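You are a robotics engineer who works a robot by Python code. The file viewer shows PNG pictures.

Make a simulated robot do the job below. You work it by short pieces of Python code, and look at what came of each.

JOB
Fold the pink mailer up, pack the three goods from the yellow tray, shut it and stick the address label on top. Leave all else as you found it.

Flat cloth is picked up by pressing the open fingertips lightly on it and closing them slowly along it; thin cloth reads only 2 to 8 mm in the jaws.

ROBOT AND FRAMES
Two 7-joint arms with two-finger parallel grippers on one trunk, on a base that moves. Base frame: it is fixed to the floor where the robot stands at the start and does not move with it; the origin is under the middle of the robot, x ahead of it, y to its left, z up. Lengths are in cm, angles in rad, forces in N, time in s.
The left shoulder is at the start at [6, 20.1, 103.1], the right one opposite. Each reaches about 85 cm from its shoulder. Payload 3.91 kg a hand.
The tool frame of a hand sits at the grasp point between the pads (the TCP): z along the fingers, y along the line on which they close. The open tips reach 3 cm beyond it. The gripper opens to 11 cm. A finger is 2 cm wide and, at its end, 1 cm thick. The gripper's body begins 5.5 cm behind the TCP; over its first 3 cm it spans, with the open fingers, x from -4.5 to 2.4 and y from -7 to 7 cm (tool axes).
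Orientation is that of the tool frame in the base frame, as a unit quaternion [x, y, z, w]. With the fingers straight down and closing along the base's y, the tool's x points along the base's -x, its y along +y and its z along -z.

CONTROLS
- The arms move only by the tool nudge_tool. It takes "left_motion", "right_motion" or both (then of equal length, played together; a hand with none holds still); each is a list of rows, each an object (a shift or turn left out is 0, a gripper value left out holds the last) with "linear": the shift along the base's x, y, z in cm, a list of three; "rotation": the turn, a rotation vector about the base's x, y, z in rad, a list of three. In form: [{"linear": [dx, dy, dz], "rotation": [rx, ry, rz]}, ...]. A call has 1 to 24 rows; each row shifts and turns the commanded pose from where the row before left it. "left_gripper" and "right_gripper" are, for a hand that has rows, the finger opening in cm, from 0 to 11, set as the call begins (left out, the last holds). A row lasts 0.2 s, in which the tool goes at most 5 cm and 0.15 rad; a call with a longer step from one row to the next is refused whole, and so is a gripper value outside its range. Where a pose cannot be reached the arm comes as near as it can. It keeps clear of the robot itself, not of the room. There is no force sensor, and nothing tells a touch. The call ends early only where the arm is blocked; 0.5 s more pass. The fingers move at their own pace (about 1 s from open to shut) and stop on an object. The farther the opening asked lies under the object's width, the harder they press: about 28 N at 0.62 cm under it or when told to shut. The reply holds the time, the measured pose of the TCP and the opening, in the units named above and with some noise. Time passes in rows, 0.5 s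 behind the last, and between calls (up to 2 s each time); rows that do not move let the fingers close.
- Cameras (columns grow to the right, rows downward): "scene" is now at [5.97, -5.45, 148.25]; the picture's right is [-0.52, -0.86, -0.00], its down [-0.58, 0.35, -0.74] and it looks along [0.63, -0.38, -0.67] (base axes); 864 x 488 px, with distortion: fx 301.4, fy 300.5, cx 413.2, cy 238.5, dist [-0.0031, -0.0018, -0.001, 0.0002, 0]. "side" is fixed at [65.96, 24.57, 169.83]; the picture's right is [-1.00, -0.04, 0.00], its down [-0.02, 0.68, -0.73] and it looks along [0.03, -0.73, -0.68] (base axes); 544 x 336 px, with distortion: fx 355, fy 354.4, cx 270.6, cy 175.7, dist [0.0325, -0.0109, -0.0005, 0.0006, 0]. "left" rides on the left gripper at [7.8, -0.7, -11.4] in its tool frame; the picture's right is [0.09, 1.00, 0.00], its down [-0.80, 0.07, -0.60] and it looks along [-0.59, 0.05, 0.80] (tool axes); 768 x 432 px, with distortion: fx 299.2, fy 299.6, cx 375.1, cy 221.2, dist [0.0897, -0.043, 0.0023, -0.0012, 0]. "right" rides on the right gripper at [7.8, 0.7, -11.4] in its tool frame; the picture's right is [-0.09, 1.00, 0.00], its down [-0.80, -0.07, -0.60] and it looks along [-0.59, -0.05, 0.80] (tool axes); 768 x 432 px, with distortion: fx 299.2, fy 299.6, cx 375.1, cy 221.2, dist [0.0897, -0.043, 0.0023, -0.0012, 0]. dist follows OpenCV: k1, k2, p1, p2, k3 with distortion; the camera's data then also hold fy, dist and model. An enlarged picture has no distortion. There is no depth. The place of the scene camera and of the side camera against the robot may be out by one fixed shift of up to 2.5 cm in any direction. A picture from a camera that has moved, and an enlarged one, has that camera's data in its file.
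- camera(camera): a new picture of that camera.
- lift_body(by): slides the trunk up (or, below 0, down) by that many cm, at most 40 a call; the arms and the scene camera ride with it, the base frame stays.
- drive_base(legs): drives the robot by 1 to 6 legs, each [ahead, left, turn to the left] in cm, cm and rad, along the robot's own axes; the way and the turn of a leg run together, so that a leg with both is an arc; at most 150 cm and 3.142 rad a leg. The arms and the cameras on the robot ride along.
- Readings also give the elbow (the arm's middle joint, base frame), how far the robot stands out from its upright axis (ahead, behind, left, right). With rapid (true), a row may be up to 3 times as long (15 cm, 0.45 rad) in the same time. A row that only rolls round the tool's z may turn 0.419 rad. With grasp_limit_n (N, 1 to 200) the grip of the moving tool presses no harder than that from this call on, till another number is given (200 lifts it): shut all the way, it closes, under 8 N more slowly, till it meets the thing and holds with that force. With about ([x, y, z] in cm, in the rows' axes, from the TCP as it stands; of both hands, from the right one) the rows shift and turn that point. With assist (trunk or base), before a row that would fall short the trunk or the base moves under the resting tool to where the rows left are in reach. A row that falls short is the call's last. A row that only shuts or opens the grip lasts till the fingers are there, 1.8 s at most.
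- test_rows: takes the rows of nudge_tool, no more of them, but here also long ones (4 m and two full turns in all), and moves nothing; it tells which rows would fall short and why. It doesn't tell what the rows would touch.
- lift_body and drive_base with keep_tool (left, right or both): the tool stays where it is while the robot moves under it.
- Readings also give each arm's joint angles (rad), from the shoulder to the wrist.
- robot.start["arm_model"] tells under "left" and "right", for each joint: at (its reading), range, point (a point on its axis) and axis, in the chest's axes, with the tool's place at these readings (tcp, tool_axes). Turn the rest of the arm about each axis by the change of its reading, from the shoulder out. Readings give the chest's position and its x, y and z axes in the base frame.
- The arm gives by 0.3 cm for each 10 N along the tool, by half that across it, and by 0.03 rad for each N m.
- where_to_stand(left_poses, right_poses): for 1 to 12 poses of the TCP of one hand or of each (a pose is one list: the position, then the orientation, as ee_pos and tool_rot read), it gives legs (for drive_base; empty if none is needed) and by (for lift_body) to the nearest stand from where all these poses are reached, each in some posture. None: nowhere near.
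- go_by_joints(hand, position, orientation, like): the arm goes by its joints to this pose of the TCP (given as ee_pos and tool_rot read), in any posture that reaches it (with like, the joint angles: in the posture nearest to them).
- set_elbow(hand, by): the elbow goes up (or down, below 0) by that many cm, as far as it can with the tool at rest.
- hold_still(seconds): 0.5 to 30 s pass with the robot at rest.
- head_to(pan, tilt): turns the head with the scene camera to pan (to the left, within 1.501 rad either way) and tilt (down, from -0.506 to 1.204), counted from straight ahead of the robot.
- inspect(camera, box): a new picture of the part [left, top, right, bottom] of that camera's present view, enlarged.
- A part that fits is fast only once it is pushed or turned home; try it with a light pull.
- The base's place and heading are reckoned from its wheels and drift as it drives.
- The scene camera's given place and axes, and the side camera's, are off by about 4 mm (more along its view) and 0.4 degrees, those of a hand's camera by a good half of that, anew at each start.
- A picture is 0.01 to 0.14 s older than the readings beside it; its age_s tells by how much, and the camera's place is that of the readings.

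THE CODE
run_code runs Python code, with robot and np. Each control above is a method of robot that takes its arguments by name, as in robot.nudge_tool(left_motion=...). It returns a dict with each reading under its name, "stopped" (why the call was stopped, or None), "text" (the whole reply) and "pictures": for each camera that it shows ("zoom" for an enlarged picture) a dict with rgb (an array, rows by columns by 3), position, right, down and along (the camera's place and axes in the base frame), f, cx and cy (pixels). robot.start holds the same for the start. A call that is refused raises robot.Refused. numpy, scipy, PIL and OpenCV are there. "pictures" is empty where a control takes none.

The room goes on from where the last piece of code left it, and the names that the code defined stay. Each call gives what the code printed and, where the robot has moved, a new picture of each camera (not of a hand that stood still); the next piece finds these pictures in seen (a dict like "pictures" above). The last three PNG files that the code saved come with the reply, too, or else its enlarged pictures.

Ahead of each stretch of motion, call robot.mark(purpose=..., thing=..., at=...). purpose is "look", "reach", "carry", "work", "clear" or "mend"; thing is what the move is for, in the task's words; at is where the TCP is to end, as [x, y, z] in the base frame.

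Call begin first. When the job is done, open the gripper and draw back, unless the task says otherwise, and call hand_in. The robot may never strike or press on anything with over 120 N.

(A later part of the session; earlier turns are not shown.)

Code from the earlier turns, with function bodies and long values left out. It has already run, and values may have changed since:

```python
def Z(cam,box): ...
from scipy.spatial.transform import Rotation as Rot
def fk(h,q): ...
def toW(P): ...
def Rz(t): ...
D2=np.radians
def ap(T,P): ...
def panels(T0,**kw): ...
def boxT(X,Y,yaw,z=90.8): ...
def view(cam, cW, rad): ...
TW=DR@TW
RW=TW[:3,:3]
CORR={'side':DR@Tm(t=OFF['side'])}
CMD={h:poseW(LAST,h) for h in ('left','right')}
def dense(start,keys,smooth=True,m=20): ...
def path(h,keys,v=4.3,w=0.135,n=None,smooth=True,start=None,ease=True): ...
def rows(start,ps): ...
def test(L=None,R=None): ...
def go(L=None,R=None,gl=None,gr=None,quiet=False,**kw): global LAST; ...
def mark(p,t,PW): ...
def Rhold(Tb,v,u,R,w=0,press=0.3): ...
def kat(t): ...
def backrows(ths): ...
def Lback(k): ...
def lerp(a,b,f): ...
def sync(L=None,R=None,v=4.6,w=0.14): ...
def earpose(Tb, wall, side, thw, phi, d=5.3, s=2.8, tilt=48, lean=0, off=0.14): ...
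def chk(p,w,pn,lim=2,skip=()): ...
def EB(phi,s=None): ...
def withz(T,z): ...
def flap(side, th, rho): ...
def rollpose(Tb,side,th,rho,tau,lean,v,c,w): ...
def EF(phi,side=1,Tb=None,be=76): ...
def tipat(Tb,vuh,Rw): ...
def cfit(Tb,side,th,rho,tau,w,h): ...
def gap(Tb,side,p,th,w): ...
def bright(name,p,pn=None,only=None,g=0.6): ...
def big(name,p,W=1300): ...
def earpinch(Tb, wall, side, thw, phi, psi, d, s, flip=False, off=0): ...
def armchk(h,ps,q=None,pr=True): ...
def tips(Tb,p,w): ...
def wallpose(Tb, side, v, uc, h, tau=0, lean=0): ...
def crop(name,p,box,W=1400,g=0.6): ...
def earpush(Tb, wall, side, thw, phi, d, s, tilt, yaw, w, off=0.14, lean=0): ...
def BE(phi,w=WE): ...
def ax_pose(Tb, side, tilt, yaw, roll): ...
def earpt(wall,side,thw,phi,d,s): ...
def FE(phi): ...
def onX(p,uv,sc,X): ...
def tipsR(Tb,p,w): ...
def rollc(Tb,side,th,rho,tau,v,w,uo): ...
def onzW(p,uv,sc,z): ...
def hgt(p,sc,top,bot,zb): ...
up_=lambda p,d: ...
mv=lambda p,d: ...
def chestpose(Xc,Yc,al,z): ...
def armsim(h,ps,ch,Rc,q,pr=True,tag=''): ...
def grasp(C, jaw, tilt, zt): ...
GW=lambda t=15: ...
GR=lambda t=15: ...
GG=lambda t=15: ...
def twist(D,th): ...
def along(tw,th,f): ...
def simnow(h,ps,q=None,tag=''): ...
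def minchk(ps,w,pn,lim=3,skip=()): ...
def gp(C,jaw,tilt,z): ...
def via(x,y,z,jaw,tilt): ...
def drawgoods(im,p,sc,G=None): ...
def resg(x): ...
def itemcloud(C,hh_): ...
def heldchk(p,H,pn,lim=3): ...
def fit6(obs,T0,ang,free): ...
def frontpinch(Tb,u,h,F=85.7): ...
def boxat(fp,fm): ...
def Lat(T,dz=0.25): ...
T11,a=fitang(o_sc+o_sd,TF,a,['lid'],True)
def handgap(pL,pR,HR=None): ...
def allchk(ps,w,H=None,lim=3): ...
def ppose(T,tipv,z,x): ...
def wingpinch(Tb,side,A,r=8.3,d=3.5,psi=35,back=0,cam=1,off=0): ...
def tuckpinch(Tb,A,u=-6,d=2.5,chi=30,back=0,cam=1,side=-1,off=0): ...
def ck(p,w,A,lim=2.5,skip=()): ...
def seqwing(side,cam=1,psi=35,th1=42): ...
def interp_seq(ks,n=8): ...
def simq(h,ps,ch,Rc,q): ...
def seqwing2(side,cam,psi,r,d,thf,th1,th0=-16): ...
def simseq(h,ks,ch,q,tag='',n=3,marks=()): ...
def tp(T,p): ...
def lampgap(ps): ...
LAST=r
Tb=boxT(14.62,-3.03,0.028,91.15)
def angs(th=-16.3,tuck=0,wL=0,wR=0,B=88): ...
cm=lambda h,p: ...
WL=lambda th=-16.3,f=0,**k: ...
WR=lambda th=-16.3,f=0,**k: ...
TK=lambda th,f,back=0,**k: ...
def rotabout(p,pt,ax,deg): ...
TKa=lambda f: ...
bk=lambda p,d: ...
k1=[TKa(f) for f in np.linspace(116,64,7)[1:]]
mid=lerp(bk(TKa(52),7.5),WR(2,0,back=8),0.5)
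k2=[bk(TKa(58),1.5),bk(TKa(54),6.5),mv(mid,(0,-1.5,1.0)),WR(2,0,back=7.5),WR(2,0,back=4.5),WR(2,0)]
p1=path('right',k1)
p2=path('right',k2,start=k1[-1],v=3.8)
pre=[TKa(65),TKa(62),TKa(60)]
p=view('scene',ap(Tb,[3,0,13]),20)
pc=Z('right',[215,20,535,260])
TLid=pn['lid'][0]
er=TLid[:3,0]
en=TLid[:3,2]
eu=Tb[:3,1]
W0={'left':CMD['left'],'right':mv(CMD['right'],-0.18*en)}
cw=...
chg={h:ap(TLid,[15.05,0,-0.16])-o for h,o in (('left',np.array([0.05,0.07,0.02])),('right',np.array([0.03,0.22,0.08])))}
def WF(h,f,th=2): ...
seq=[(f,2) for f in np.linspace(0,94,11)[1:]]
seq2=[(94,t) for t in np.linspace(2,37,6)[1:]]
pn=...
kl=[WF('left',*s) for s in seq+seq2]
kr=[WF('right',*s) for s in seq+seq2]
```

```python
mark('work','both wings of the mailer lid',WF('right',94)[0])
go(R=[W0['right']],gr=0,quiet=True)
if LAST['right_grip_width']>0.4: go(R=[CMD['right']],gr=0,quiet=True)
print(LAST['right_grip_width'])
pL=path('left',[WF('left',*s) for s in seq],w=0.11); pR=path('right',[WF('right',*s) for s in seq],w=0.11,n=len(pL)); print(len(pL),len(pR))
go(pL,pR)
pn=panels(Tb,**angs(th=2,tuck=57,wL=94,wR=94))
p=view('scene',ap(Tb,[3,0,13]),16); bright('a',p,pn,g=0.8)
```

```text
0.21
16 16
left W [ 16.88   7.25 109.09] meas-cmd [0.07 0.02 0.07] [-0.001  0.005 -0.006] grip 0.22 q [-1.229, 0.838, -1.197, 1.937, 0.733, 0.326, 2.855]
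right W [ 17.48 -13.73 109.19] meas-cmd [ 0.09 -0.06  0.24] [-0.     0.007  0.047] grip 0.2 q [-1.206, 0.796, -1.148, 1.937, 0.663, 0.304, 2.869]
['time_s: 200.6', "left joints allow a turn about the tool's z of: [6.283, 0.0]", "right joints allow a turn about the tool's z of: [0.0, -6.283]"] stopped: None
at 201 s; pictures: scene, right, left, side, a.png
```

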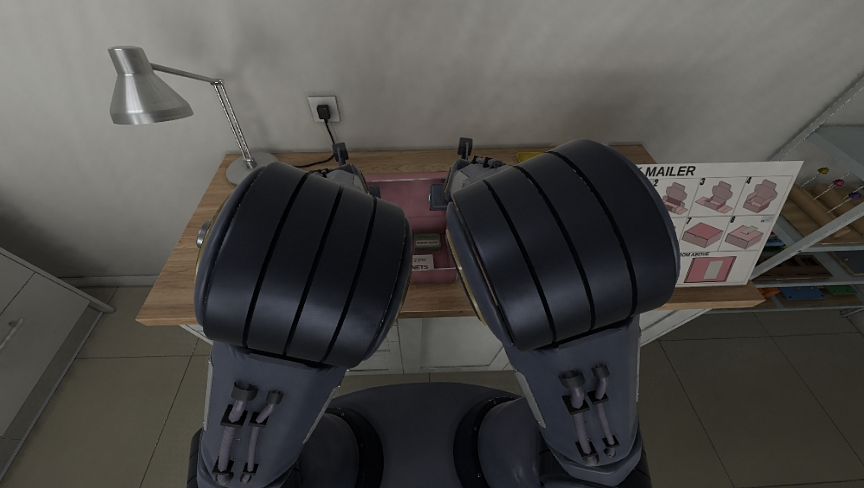

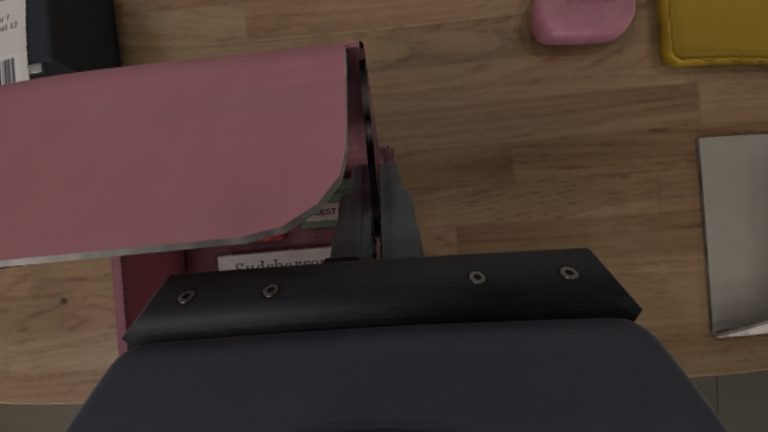

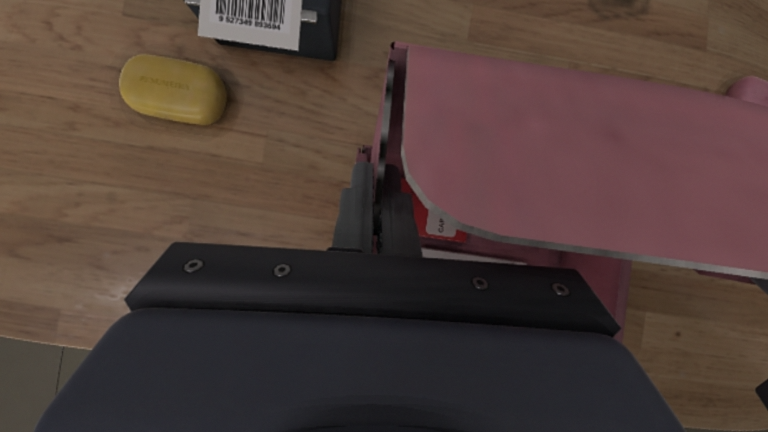

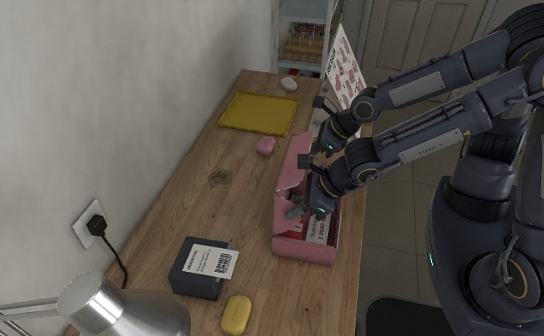

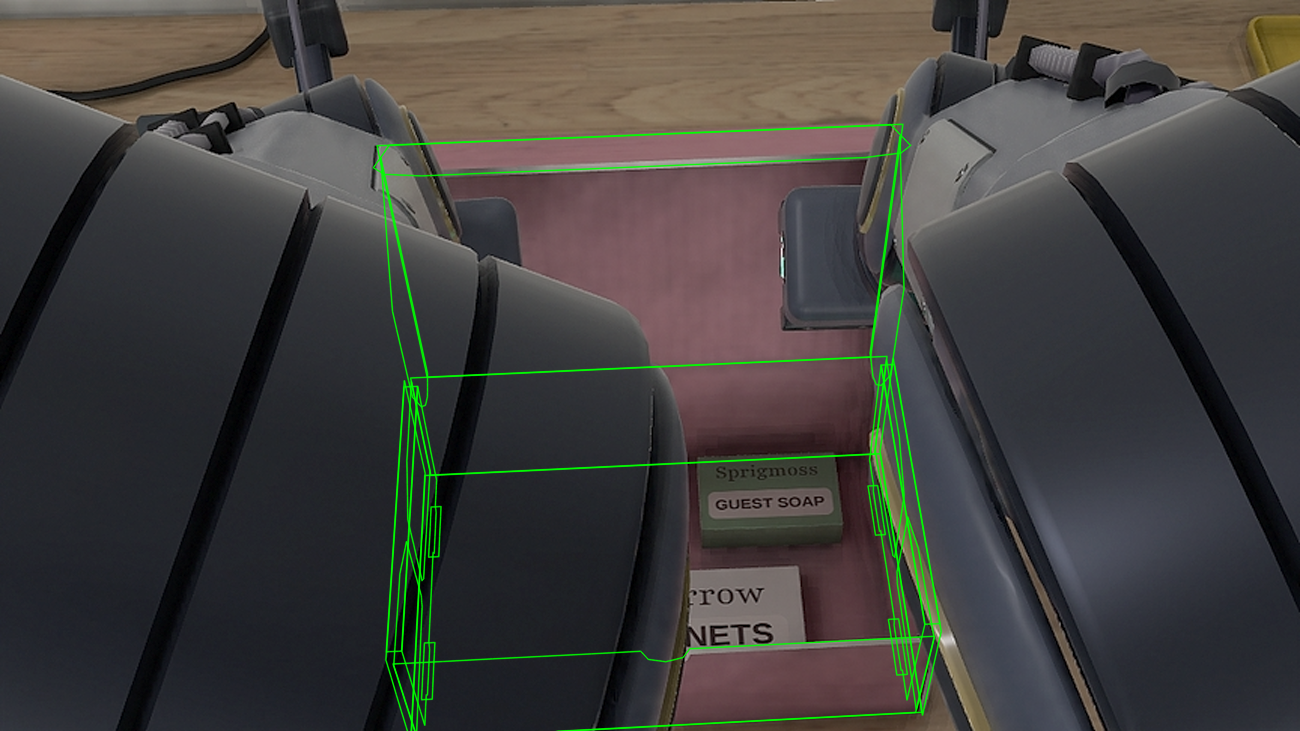

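```python
print(LAST['text'])
kl=[WF('left',*s) for s in seq2]; kr=[WF('right',*s) for s in seq2]
test(kl,kr); test(L=kl); test(R=kr)
simnow('left',interp_seq([CMD['left']]+kl,4)); simnow('right',interp_seq([CMD['right']]+kr,4))
ch=toW(LAST['chest position']); Rc=RW.T@np.array(LAST['chest axes']).T
def selfmotion(h,p,q,step,n):
    out=[]; q=np.array(q,float); prev=None
    for i in range(n):
        for k in range(4):
            pp,r_,pts,axs=fk(h,q); J=np.vstack([np.cross(axs,pp-pts).T/30,axs.T])
            e=np.r_[(Rc.T@(p[0]-ch)-pp)/30,Rot.from_matrix(Rc.T@p[1]@r_.T).as_rotvec()]; q=q+np.linalg.pinv(J)@e
        nv=np.linalg.svd(J)[2][-1]
        if prev is None: nv*=np.sign(nv[2])*np.sign(step)
        else: nv*=np.sign(nv@prev)
        prev=nv; out.append((q.copy(),Rc@pts[3]+ch)); q=q+abs(step)*nv
    return out
for q_,E_ in selfmotion('left',CMD['left'],LAST['left_joint angles'],0.1,60)[::4]: print(q_.round(2),E_.round(0))
```

```text
time_s: 200.6
left_ee_pos: [60.83, -29.1, 109.09]
left_tool_rot: [0.947, -0.061, 0.314, 0.022]
left_grip_width: 0.22
left_joint angles: [-1.229, 0.838, -1.197, 1.937, 0.733, 0.326, 2.855]
left_elbow: [23.03, -26.46, 143.33]
right_ee_pos: [56.8, -49.7, 109.19]
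right_tool_rot: [0.944, -0.103, 0.312, 0.033]
right_grip_width: 0.2
right_joint angles: [-1.206, 0.796, -1.148, 1.937, 0.663, 0.304, 2.869]
right_elbow: [20.84, -39.3, 144.1]
left joints allow a turn about the tool's z of: [6.283, 0.0]
right joints allow a turn about the tool's z of: [0.0, -6.283]
trunk travel left (down, up): [-58.6, 0.4]
robot x, y, heading: [7.89, -29.59, -0.191]
stands out: [54.6, 28.7, 29.1, 29.3]
chest position: [7.87, -29.55, 114.27]
chest axes: [[0.9811, -0.1933, -0.0017], [0.1933, 0.9811, 0.0003], [0.0016, -0.0006, 1.0]]
head pan, tilt: [-0.052, 0.918]
5 rows: every row is in reach
5 rows: every row is in reach
5 rows: every row is in reach
 left err 0.00 marg 0.25 card 46.4 q4min 1.97 |q6|min 0.04 q [-0.22  0.8   0.16  2.38  0.51 -1.37  2.73] elb [ -6.  19. 138.] wr [ -8.   6. 110.]
 right err 0.00 marg 0.25 card 26.3 q4min 1.97 |q6|min 0.04 q [-0.22  0.8   0.17  2.38  0.51 -1.38  2.73] elb [ -4. -27. 138.] wr [ -7. -14. 110.]
[-1.23  0.85 -1.19  1.94  0.74  0.32  2.86] [-20.   1. 143.]
[-1.18  0.78 -1.1   1.94  0.45  0.27  3.11] [-20.   3. 144.]
[-1.14  0.72 -1.02  1.94  0.17  0.25  3.36] [-20.   5. 145.]
[-1.09  0.67 -0.94  1.94 -0.12  0.25  3.62] [-19.   7. 145.]
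[-1.03  0.63 -0.84  1.94 -0.4   0.26  3.87] [-19.   9. 146.]
[-0.94  0.58 -0.71  1.94 -0.68  0.3   4.11] [-18.  12. 146.]
[-0.8   0.53 -0.53  1.94 -0.92  0.37  4.31] [-17.  14. 146.]
[-0.61  0.49 -0.29  1.94 -1.11  0.46  4.45] [-16.  18. 145.]
[-0.4   0.47 -0.01  1.94 -1.25  0.57  4.53] [-15.  21. 145.]
[-0.17  0.49  0.27  1.94 -1.37  0.68  4.58] [-14.  24. 143.]
[ 0.05  0.53  0.56  1.94 -1.46  0.8   4.61] [-12.  27. 141.]
[ 0.25  0.62  0.83  1.94 -1.57  0.96  4.62] [-11.  30. 138.]
[ 0.41  0.77  1.09  1.94 -1.68  1.15  4.61] [ -8.  33. 134.]
[ 0.51  0.96  1.31  1.94 -1.8   1.36  4.57] [ -6.  35. 128.]
[ 0.55  1.17  1.5   1.94 -1.94  1.59  4.5 ] [ -3.  36. 121.]
at 201 s; pictures: scene, side
```

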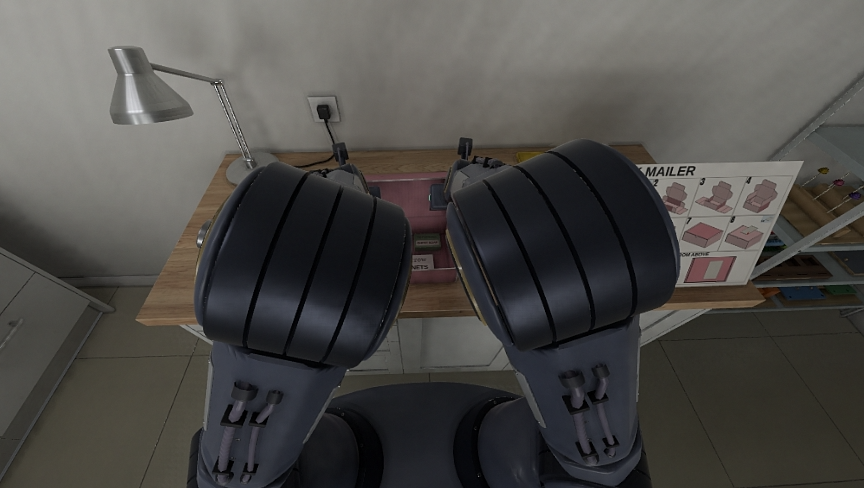

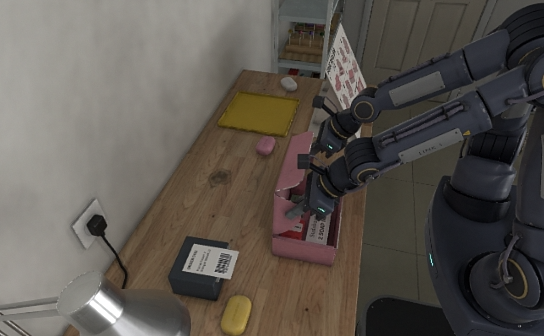

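```python
mark('work','mailer lid, wings going inside the side walls',WF('right',94,37)[0])
ts=np.linspace(2,18,7)[1:]
go([WF('left',94,t) for t in ts],[WF('right',94,t) for t in ts]); print(LAST['left_elbow'],LAST['right_elbow'])
pn=panels(Tb,**angs(th=18,tuck=57,wL=94,wR=94))
p=view('scene',ap(Tb,[3,0,11]),14); bright('a',p,pn,g=0.8)
p=view('side',ap(Tb,[3,2,10]),12); bright('b',p,None,g=0.8)
```

```text
left W [ 14.27   7.23 107.23] meas-cmd [0.14 0.07 0.14] [ 0.004  0.008 -0.006] grip 0.22 q [-1.002, 0.607, -0.721, 2.21, 0.777, -0.394, 2.721]
right W [ 14.9  -13.81 107.24] meas-cmd [ 0.18 -0.06  0.23] [-0.01   0.008  0.042] grip 0.2 q [-0.997, 0.602, -0.712, 2.215, 0.719, -0.391, 2.745]
['time_s: 202.4', "left joints allow a turn about the tool's z of: [4.014, -0.698]", "right joints allow a turn about the tool's z of: [0.698, -4.014]"] stopped: None
[26.64, -18.4, 145.71] [21.3, -46.98, 146.04]
at 202 s; pictures: scene, right, left, side, a.png, b.png
```

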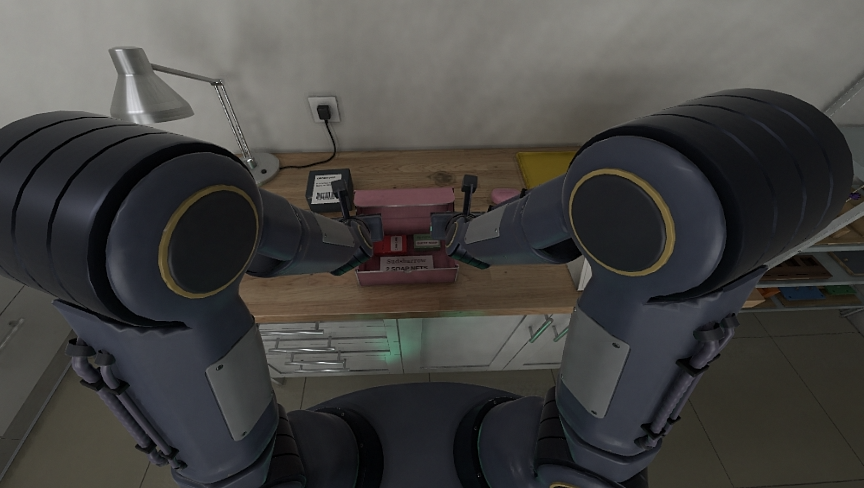

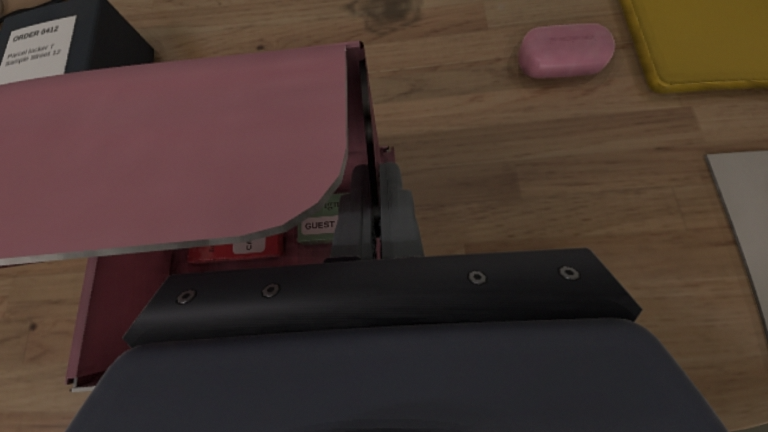

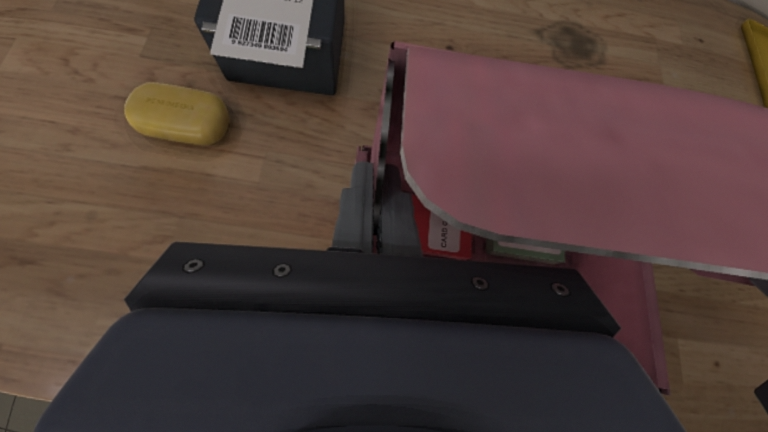

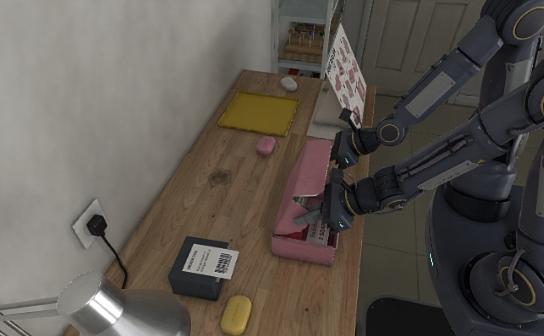

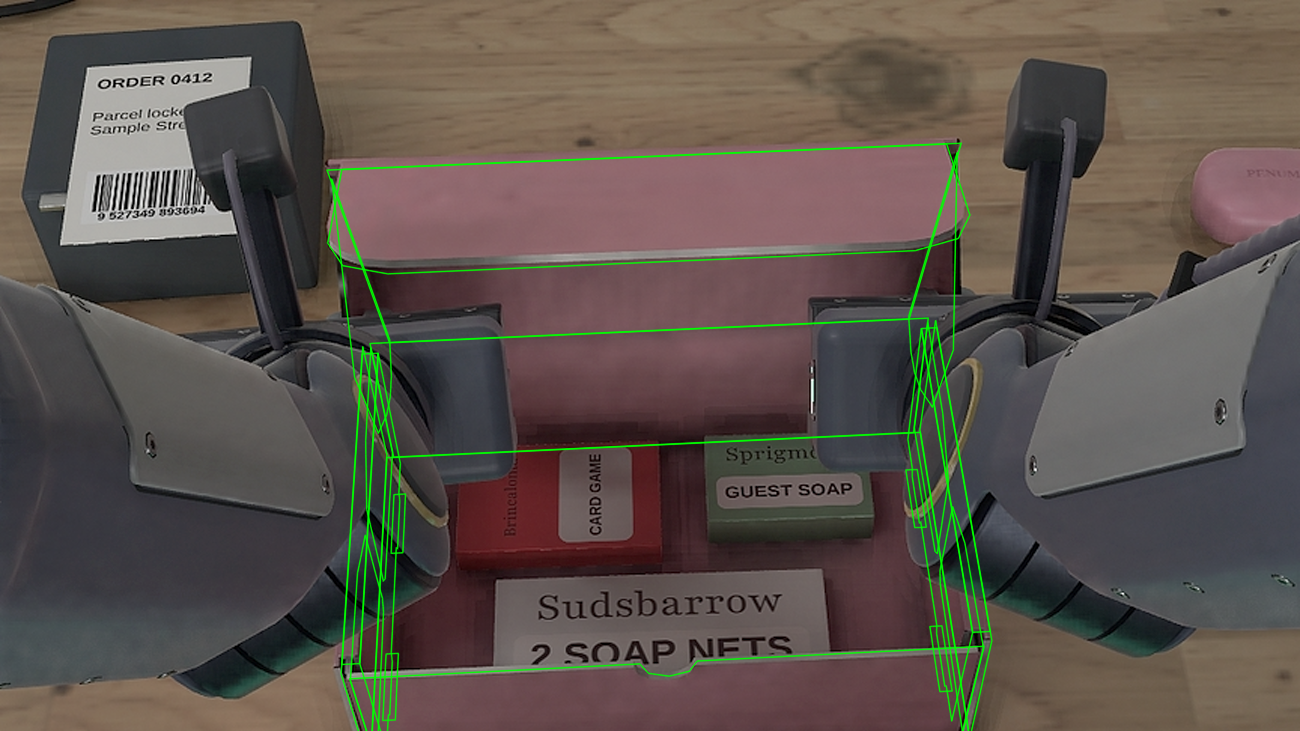

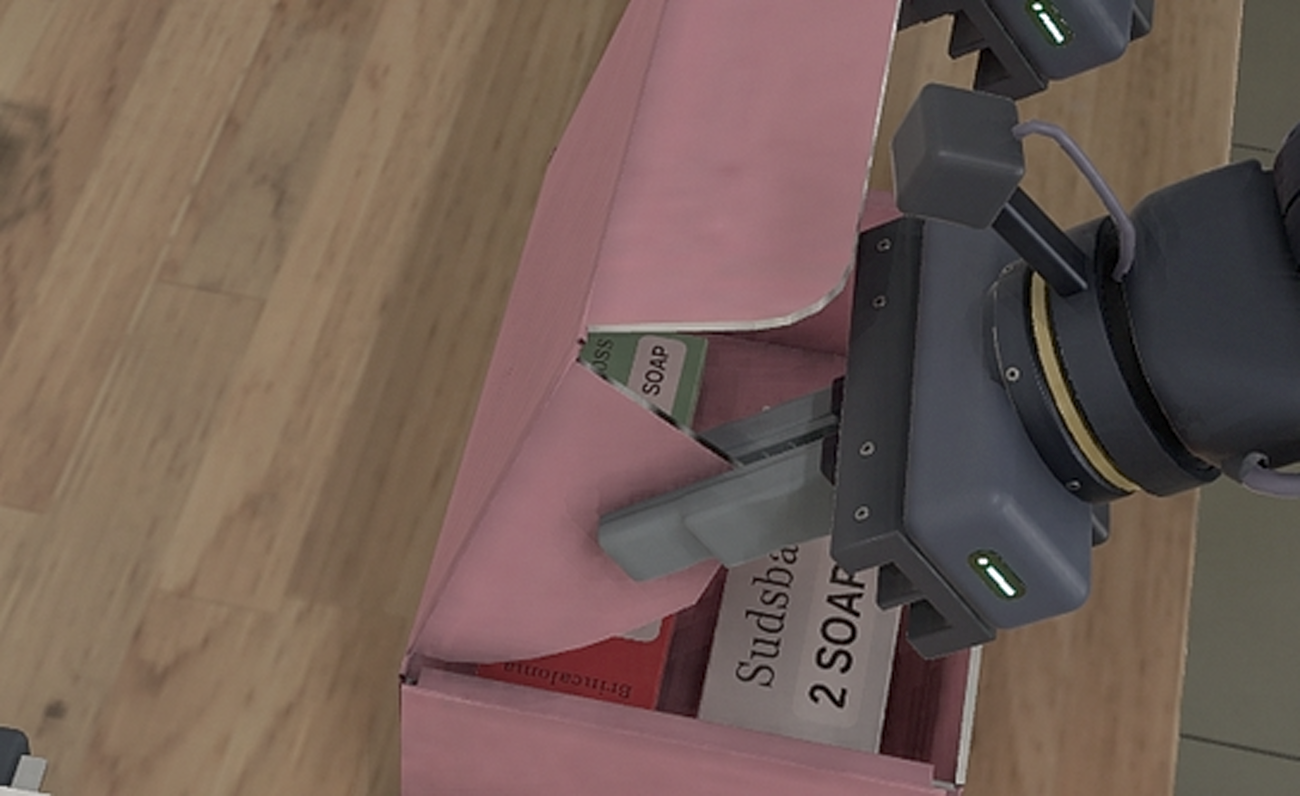

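```python
c_=CMD['right']; CMD['right']=(c_[0]+np.array([0,-0.27,0.05]),Rot.from_rotvec([-0.010,0,0.045]).as_matrix()@c_[1])
ts=np.linspace(18,41,9)[1:]
kl=[WF('left',93.5,t) for t in ts]; kr=[WF('right',f,t) for f,t in zip((92.5,93.5,93.5,93.5,93.5,93.5,93.5,93.5),ts)]
pn=panels(Tb,**angs(th=41,tuck=56,wL=93.5,wR=93.5)); print(chk(kl[-1],0.3,pn,2.6,('fing-w',)),chk(kr[-1],0.3,pn,2.6,('fing-w',)))
t_=robot.test_rows(left_motion=rows(CMD['left'],kl),right_motion=rows(CMD['right'],kr))['text']; print(t_)
if 'every row is in reach' in t_:
    mark('work','mailer lid, wings going inside the side walls',kr[-1][0])
    go(kl,kr)
    p=view('scene',ap(Tb,[1,0,10]),14); bright('a',p,pn,g=0.8)
    p=view('side',ap(Tb,[1,2,9]),12); bright('b',p,None,g=0.8)
```

```text
['body-F 2.5', 'body-tuck 1.6', 'body-feL 2.6', 'body-oL 2.5', 'fing-lid 2.5'] ['body-F 2.4', 'body-tuck 1.7', 'body-feR 2.5', 'body-oR 2.5', 'fing-lid 2.5']
every row is in reach
left W [ 11.52   7.17 103.18] meas-cmd [ 0.08  0.04 -0.01] [ 0.007  0.002 -0.003] grip 0.22 q [-0.525, 0.876, -0.185, 2.403, 0.478, -1.398, 3.007]
right W [ 12.17 -13.47 103.38] meas-cmd [0.13 0.4  0.27] [0.007 0.002 0.004] grip 0.2 q [-0.552, 0.885, -0.183, 2.389, 0.503, -1.389, 3.018]
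['time_s: 204.4', "left joints allow a turn about the tool's z of: [2.793, -1.92]", "right joints allow a turn about the tool's z of: [1.92, -2.967]"] stopped: None
at 204 s; pictures: scene, right, left, side, a.png, b.png
```

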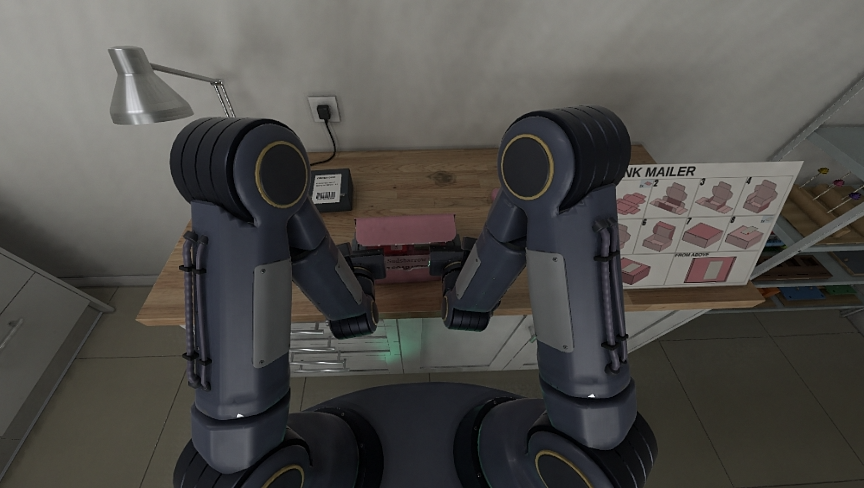

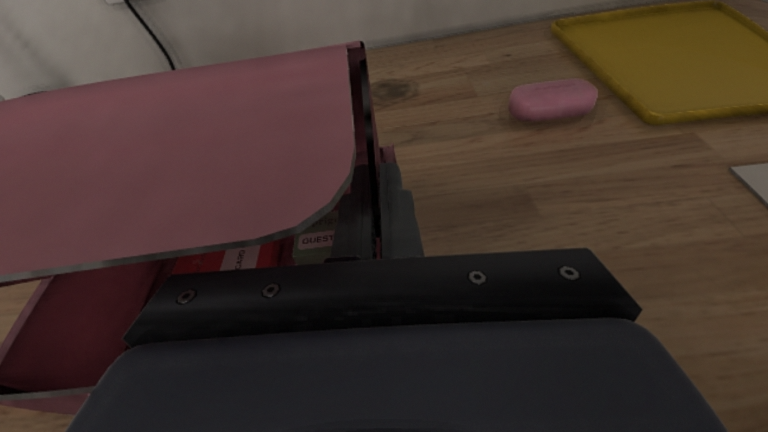

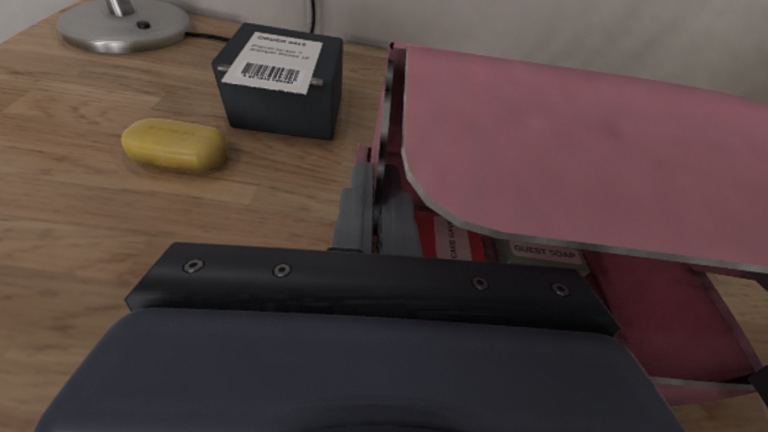

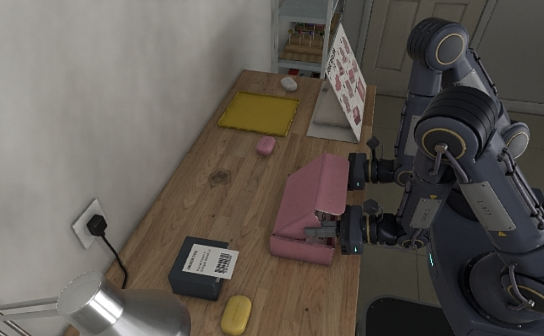

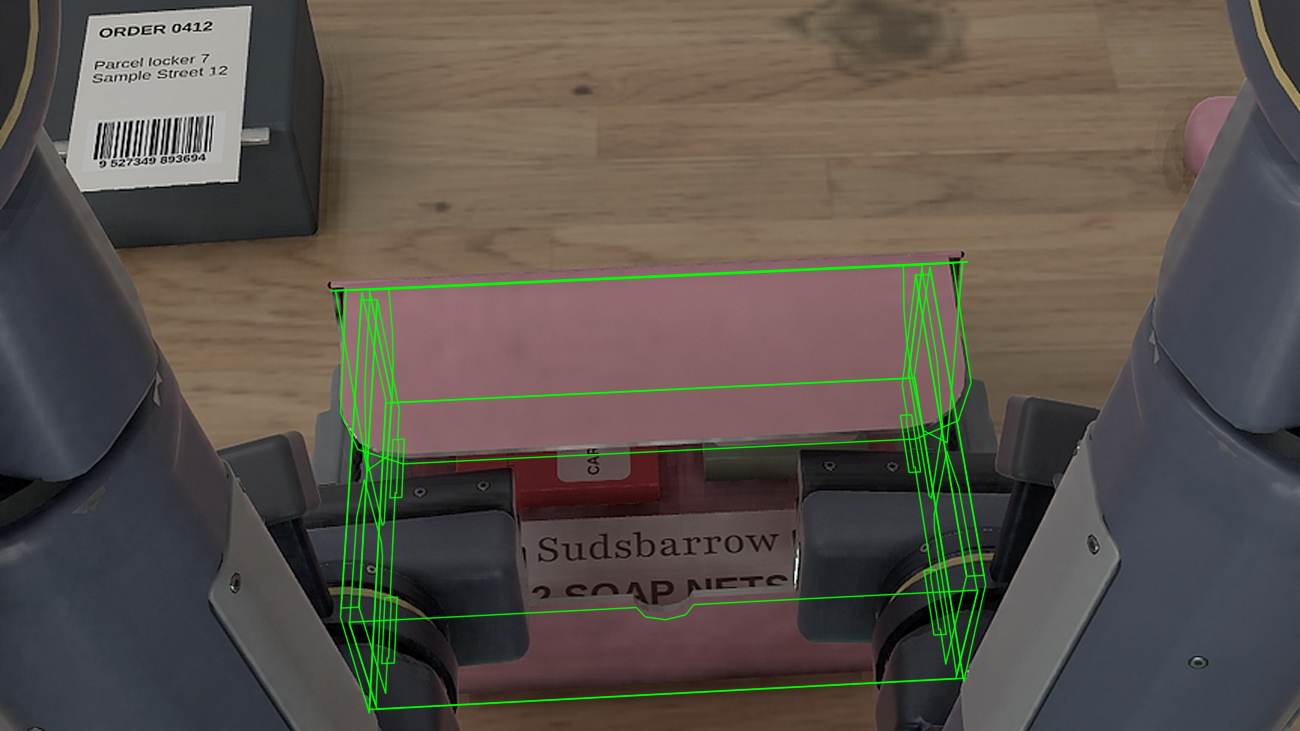

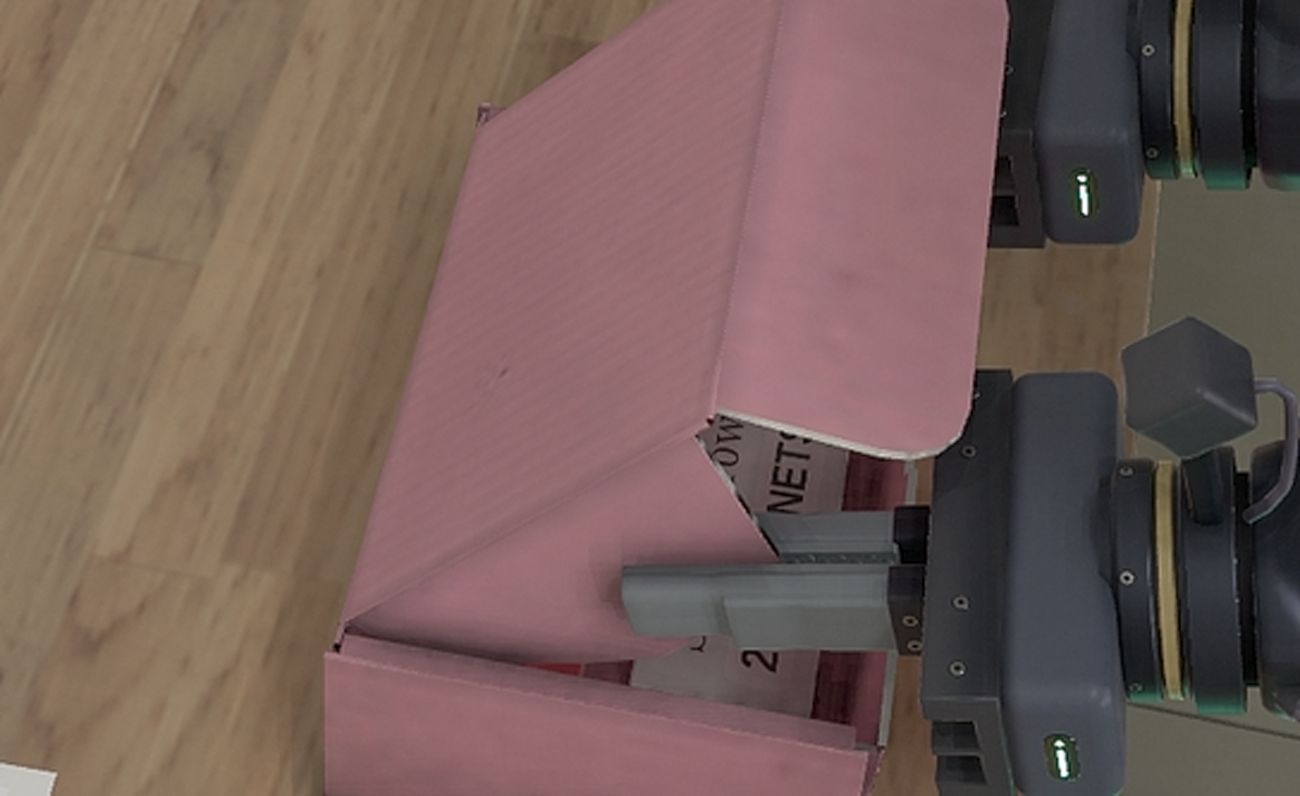

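```python
if 'CORR0' not in globals():
    CORR0=CORR['side'].copy(); Gs=boxT(14.65,-3.01,0.0288,90.92)@np.linalg.inv(T11); CORR['side']=TW@Gs@np.linalg.inv(TW)@CORR0
pa=view('scene',ap(Tb,[-1,0,9]),13); bright('a',pa,None,g=0.7); sa=1300/pa['rgb'].shape[1]
pb=view('side',ap(Tb,[0,2,7]),15); bright('b',pb,pn,g=0.7,only=['oL','sL','lid','tuck','wL']); sb=1300/pb['rgb'].shape[1]
pc=robot.camera(camera='right')['pictures']['right']; bright('c',pc,None,g=0.55)
```

```text
at 204 s; pictures: a.png, b.png, c.png
```

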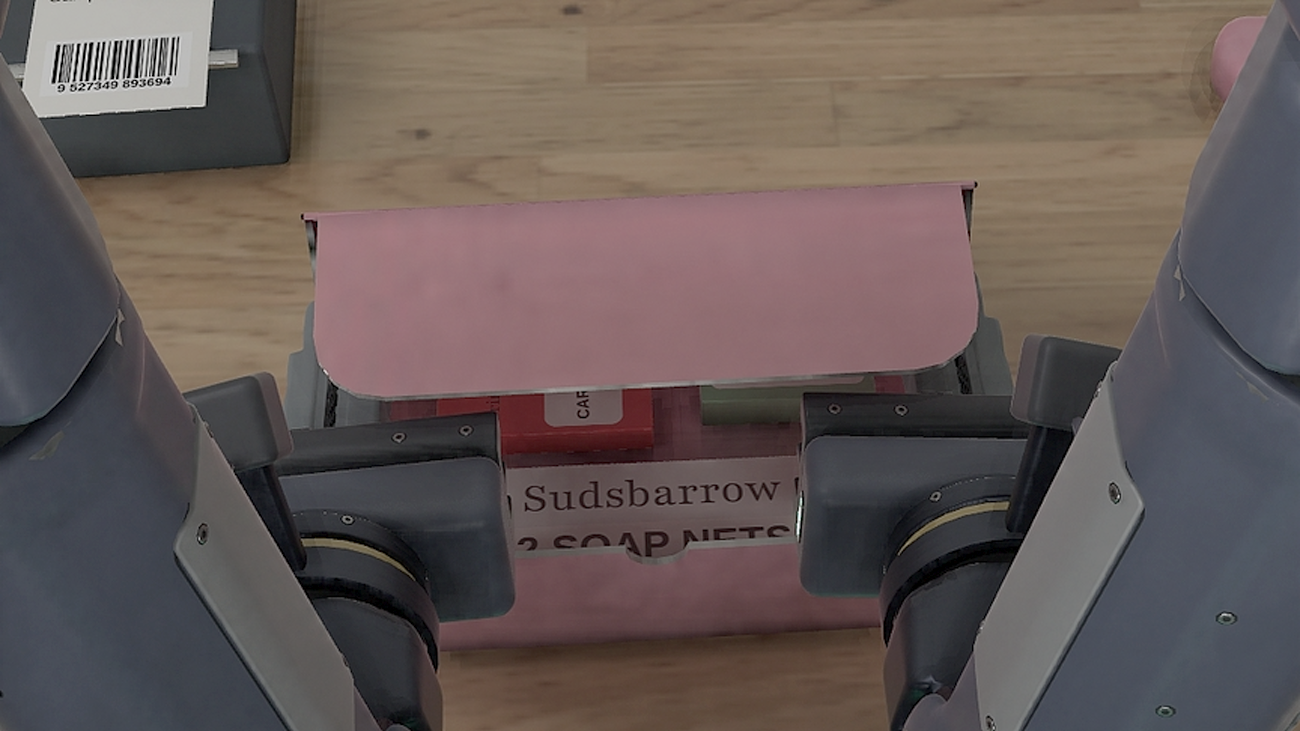

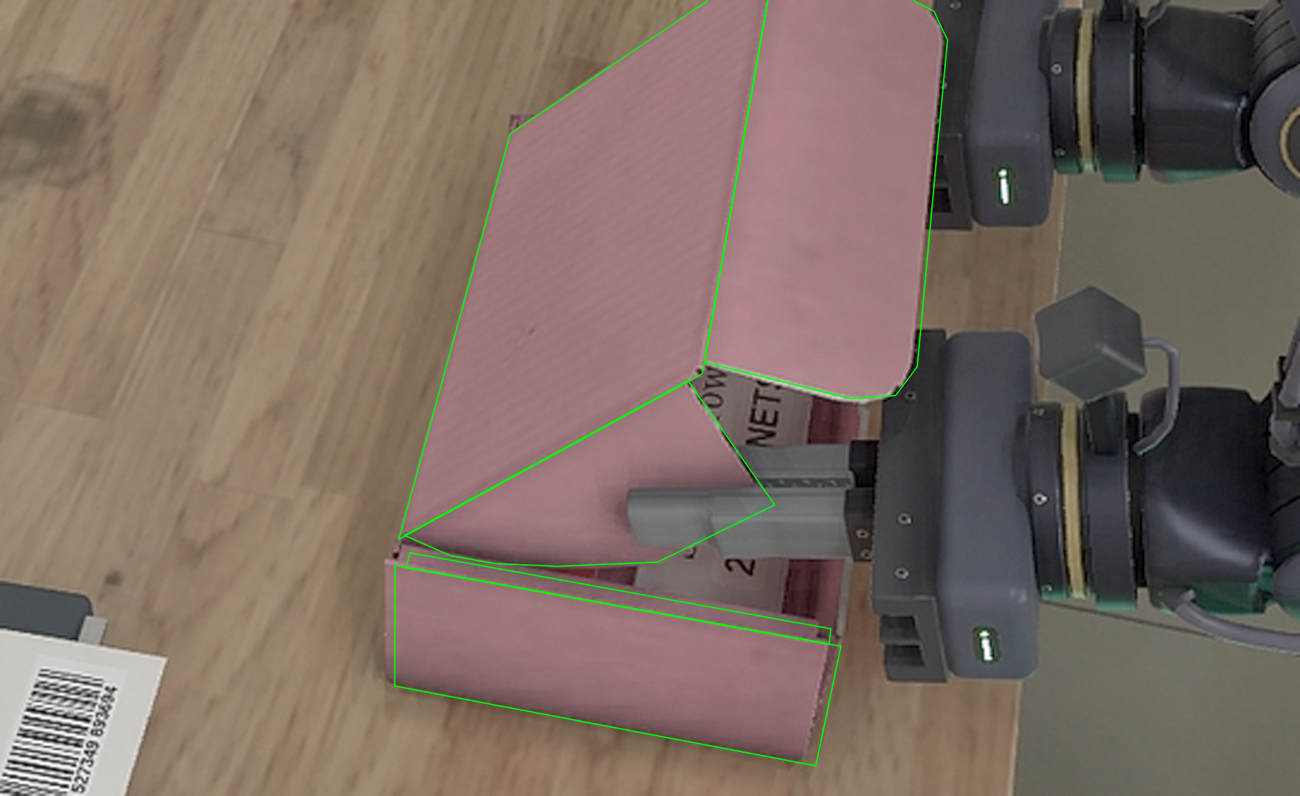

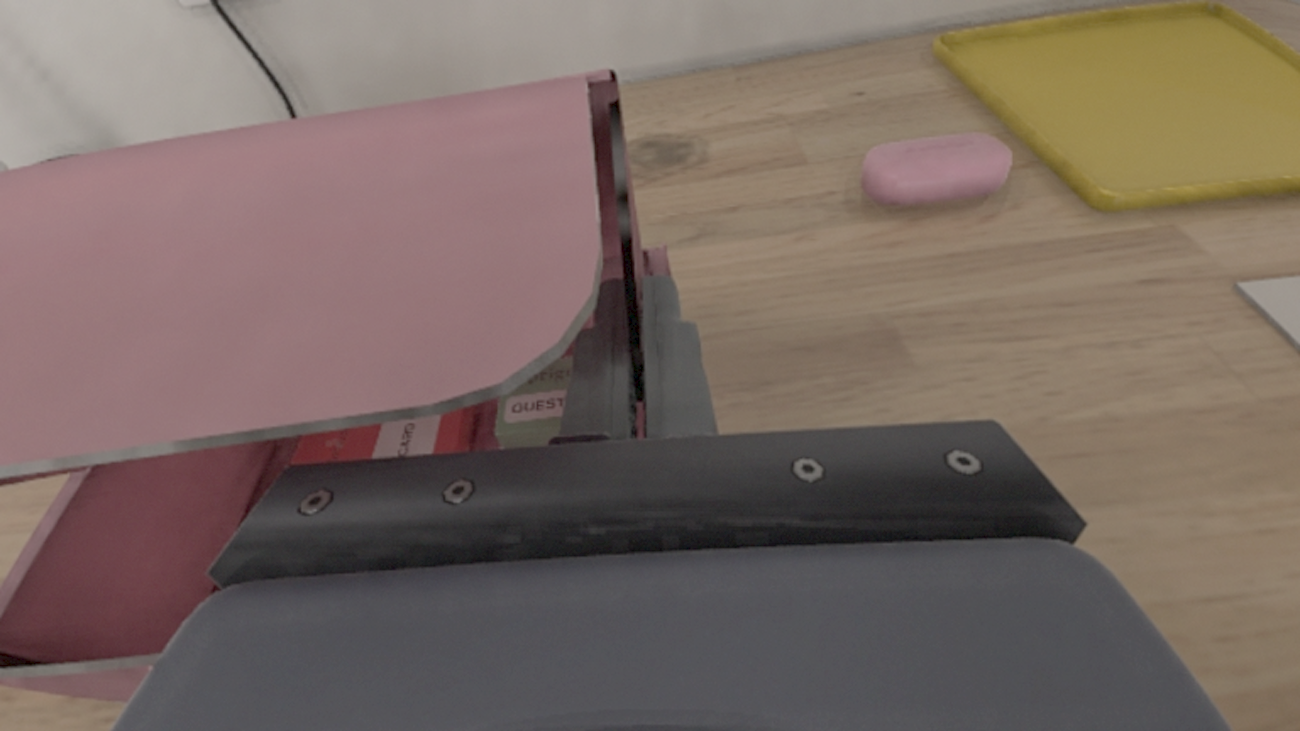

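```python
Tb=boxT(14.95,-3.03,0.029,91.15); a.update(B=90.5,F=87.6)
def angs(th=41,tuck=55,wL=91,wR=91,B=90.5):
    d=dict(a); d.update(B=B,lid=90+th-B,tuck=tuck,wL=wL,wR=wR); return d
def strad(th,phi,d=3.6,w=4.8,u0=0,gap=0,T=None,B=90.5,info=False):
    T=panels(Tb if T is None else T,**angs(th=th,B=B))['lid'][0]; f=D2(phi)
    Lc=np.array([15+d*np.cos(f)+0.14*np.sin(f),-0.14+d*np.sin(f)-0.14*np.cos(f)])
    be=np.arccos(min(1,(Lc[1]+0.28)/w)); j=np.array([np.sin(be),np.cos(be)]); U=Lc-w*j; c=(U+Lc)/2
    z=np.array([-np.cos(be),0,np.sin(be)])
    if info: print('beta %.0f a %.1f gamma %.0f'%(np.degrees(be),15-U[0],th-np.degrees(be)))
    return ppose(T,np.array([15.05+c[0],u0,c[1]])-(gap-0.08)*z,z,[0,-1,0])
SL=lambda *x,**k: cm('left',strad(*x,**k))
u0=0.5
for th,ph in ((41,55),(50,80),(54,108),(72,108)): strad(th,ph,info=True)
pn=panels(Tb,**angs()); eu=Tb[:3,1]; ev=Tb[:3,0]; ez=np.array([0,0,1.])
tipof=lambda p:p[0]+3*p[1][:,2]
def turn(p,ax,deg): return rotabout(p,tipof(p),ax,deg)
c0=CMD['left']
o1=turn(bk(c0,3),eu,3); o2=turn(turn(bk(c0,6.2),eu,14),ez,-6)
o3=turn(turn(mv(bk(c0,6.8),7.0*eu+1.5*ez),eu,30),ez,-14)
S0=SL(41,55,u0=u0,gap=0.25)
o4=(ap(Tb,[-6,15.5,22]),lerp(o3,S0,0.45)[1]); o5=(ap(Tb,[-3.5,6,25.3]),lerp(o3,S0,0.85)[1])
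kL=[o1,o2,o3,o4,o5,SL(41,55,u0=u0,gap=2.5)]
ds=dense(c0,kL); print(allchk(ds[15:],4.8,lim=2.5)); print(min(handgap(p_,CMD['right']) for p_ in ds))
pL=path('left',kL); print(len(pL)); simnow('left',pL); test(L=pL)
```

```text
beta 51 a 1.6 gamma -10
beta 40 a 2.3 gamma 10
beta 41 a 4.1 gamma 13
beta 41 a 4.1 gamma 31
({'body-tuck': (1.5, 0), 'fing-wL': (2.0, 0), 'fing-tuck': (1.6, 32), 'fing-lid': (2.0, 105)}, 106)
6.945590702665631
18
 left err 0.02 marg 0.00 card 34.7 q4min 1.23 |q6|min 0.14 q [-0.09  0.87  0.8   1.23  2.45 -1.66 -0.65] elb [ -4.  22. 135.] wr [ 16.  -3. 135.]
18 rows: every row is in reach
at 204 s; pictures: scene, side
```

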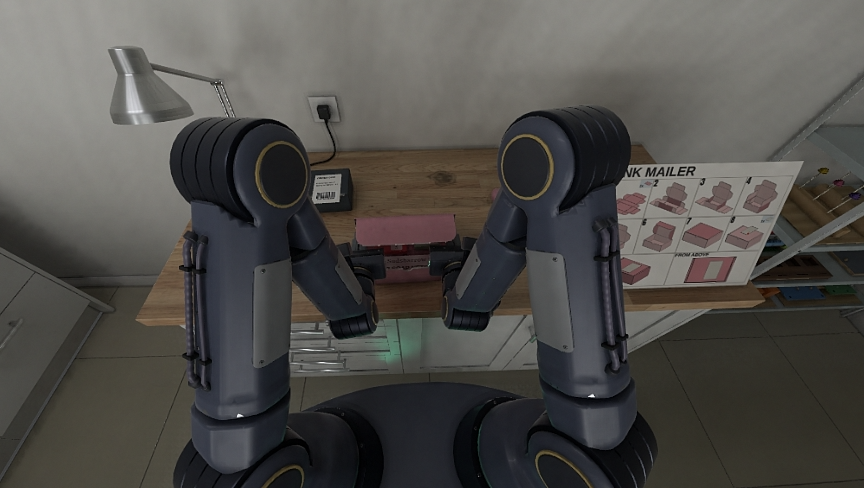

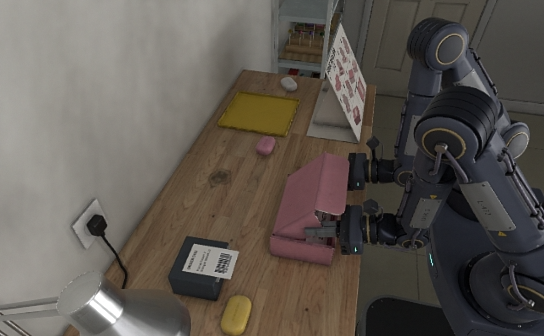

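```python
def simQ(h,ps,q=None):
    ch=toW(LAST['chest position']); Rc=RW.T@np.array(LAST['chest axes']).T
    return simq(h,ps,ch,Rc,np.array(LAST[h+'_joint angles']) if q is None else q)
def mkL(y2,y3,y4,roll3=0,roll4=40):
    o2=turn(turn(bk(c0,6.2),eu,14),ez,y2)
    o3=turn(turn(mv(bk(c0,6.8),7.0*eu+1.5*ez),eu,30),ez,y3); o3=(o3[0],o3[1]@Rz(D2(-roll3)))
    R4=turn(turn(c0,eu,54),ev,y4)[1]@Rz(D2(-roll4)); o4=(ap(Tb,[-6,15.5,22]),R4)
    o5=(ap(Tb,[-3.5,6,25.3]),lerp(o4,S0,0.7)[1])
    return [o1,o2,o3,o4,o5,SL(41,55,u0=u0,gap=2.5)]
print((c0[1]@Rz(D2(-90)))[:,0].round(2))
for y3 in (-14,-7,0,7,14):
  for y4 in (-15,-7,0,7):
    Q,E=simQ('left',path('left',mkL(y3/2.5,y3,y4,10),v=2,w=0.07)); i=np.abs(Q[:,5]).argmin()
    print(y3,y4,'err',E.max().round(1),'cross',i,Q[i].round(1),'end',Q[-1].round(1))
```

```text
[-0.07  1.   -0.04]
-14 -15 err 0.0 cross 11 [-0.1  0.1  0.1  2.4  1.4 -0.2  1.8] end [-0.   0.9  1.   1.2  2.3 -1.7 -0.6]
-14 -7 err 0.0 cross 10 [-0.   0.1  0.1  2.4  1.2 -0.3  2. ] end [-0.   0.9  0.9  1.2  2.3 -1.7 -0.6]
-14 0 err 0.0 cross 9 [ 0.   0.1  0.1  2.5  0.9 -0.3  2.2] end [-0.   0.9  0.9  1.2  2.4 -1.7 -0.6]
-14 7 err 0.0 cross 9 [ 0.   0.1  0.1  2.5  0.9 -0.3  2.2] end [-0.1  0.9  0.9  1.2  2.4 -1.7 -0.6]
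-7 -15 err 0.0 cross 11 [-0.1  0.1  0.2  2.4  1.5 -0.4  1.8] end [-0.   0.9  1.   1.2  2.3 -1.7 -0.6]
-7 -7 err 0.0 cross 10 [-0.1  0.1  0.2  2.4  1.3 -0.4  2. ] end [-0.   0.9  0.9  1.2  2.3 -1.7 -0.6]
-7 0 err 0.0 cross 9 [-0.   0.1  0.2  2.5  1.1 -0.4  2.1] end [-0.   0.9  0.9  1.2  2.4 -1.7 -0.6]
-7 7 err 0.0 cross 9 [-0.   0.1  0.2  2.5  1.1 -0.4  2.1] end [-0.1  0.9  0.9  1.2  2.4 -1.7 -0.6]
0 -15 err 0.0 cross 12 [-0.   0.1  0.3  2.3  1.8 -0.5  1.8] end [-0.   0.9  1.   1.2  2.3 -1.7 -0.6]
0 -7 err 0.0 cross 11 [-0.1  0.1  0.3  2.4  1.6 -0.5  1.9] end [-0.   0.9  1.   1.2  2.3 -1.7 -0.6]
0 0 err 0.0 cross 10 [-0.1  0.1  0.3  2.4  1.4 -0.6  2.1] end [-0.   0.9  0.9  1.2  2.4 -1.7 -0.6]
0 7 err 0.0 cross 9 [-0.1  0.2  0.3  2.4  1.2 -0.6  2.2] end [-0.1  0.9  0.9  1.2  2.4 -1.7 -0.6]
7 -15 err 0.0 cross 14 [ 0.   0.1  0.3  2.2  2.  -0.6  1.7] end [-0.   0.9  1.   1.2  2.3 -1.7 -0.6]
7 -7 err 0.0 cross 12 [-0.   0.1  0.3  2.3  1.8 -0.6  1.9] end [-0.   0.9  1.   1.2  2.3 -1.7 -0.6]
7 0 err 0.0 cross 11 [-0.1  0.2  0.3  2.3  1.6 -0.7  2. ] end [-0.   0.9  0.9  1.2  2.4 -1.7 -0.6]
7 7 err 0.0 cross 10 [-0.1  0.2  0.3  2.4  1.5 -0.7  2.1] end [-0.1  0.9  0.9  1.2  2.4 -1.7 -0.6]
14 -15 err 0.0 cross 16 [ 0.1  0.1  0.4  2.2  2.2 -0.6  1.6] end [-0.   0.9  1.   1.2  2.3 -1.7 -0.6]
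14 -7 err 0.0 cross 14 [ 0.   0.2  0.4  2.2  2.  -0.7  1.8] end [-0.   0.9  1.   1.2  2.3 -1.7 -0.6]
14 0 err 0.0 cross 13 [-0.   0.2  0.4  2.2  1.8 -0.8  1.9] end [-0.   0.9  0.9  1.2  2.4 -1.7 -0.6]
14 7 err 0.0 cross 12 [-0.1  0.2  0.4  2.3  1.7 -0.8  2. ] end [-0.1  0.9  0.9  1.2  2.4 -1.7 -0.6]
at 204 s; pictures: none, as the robot has not moved
```

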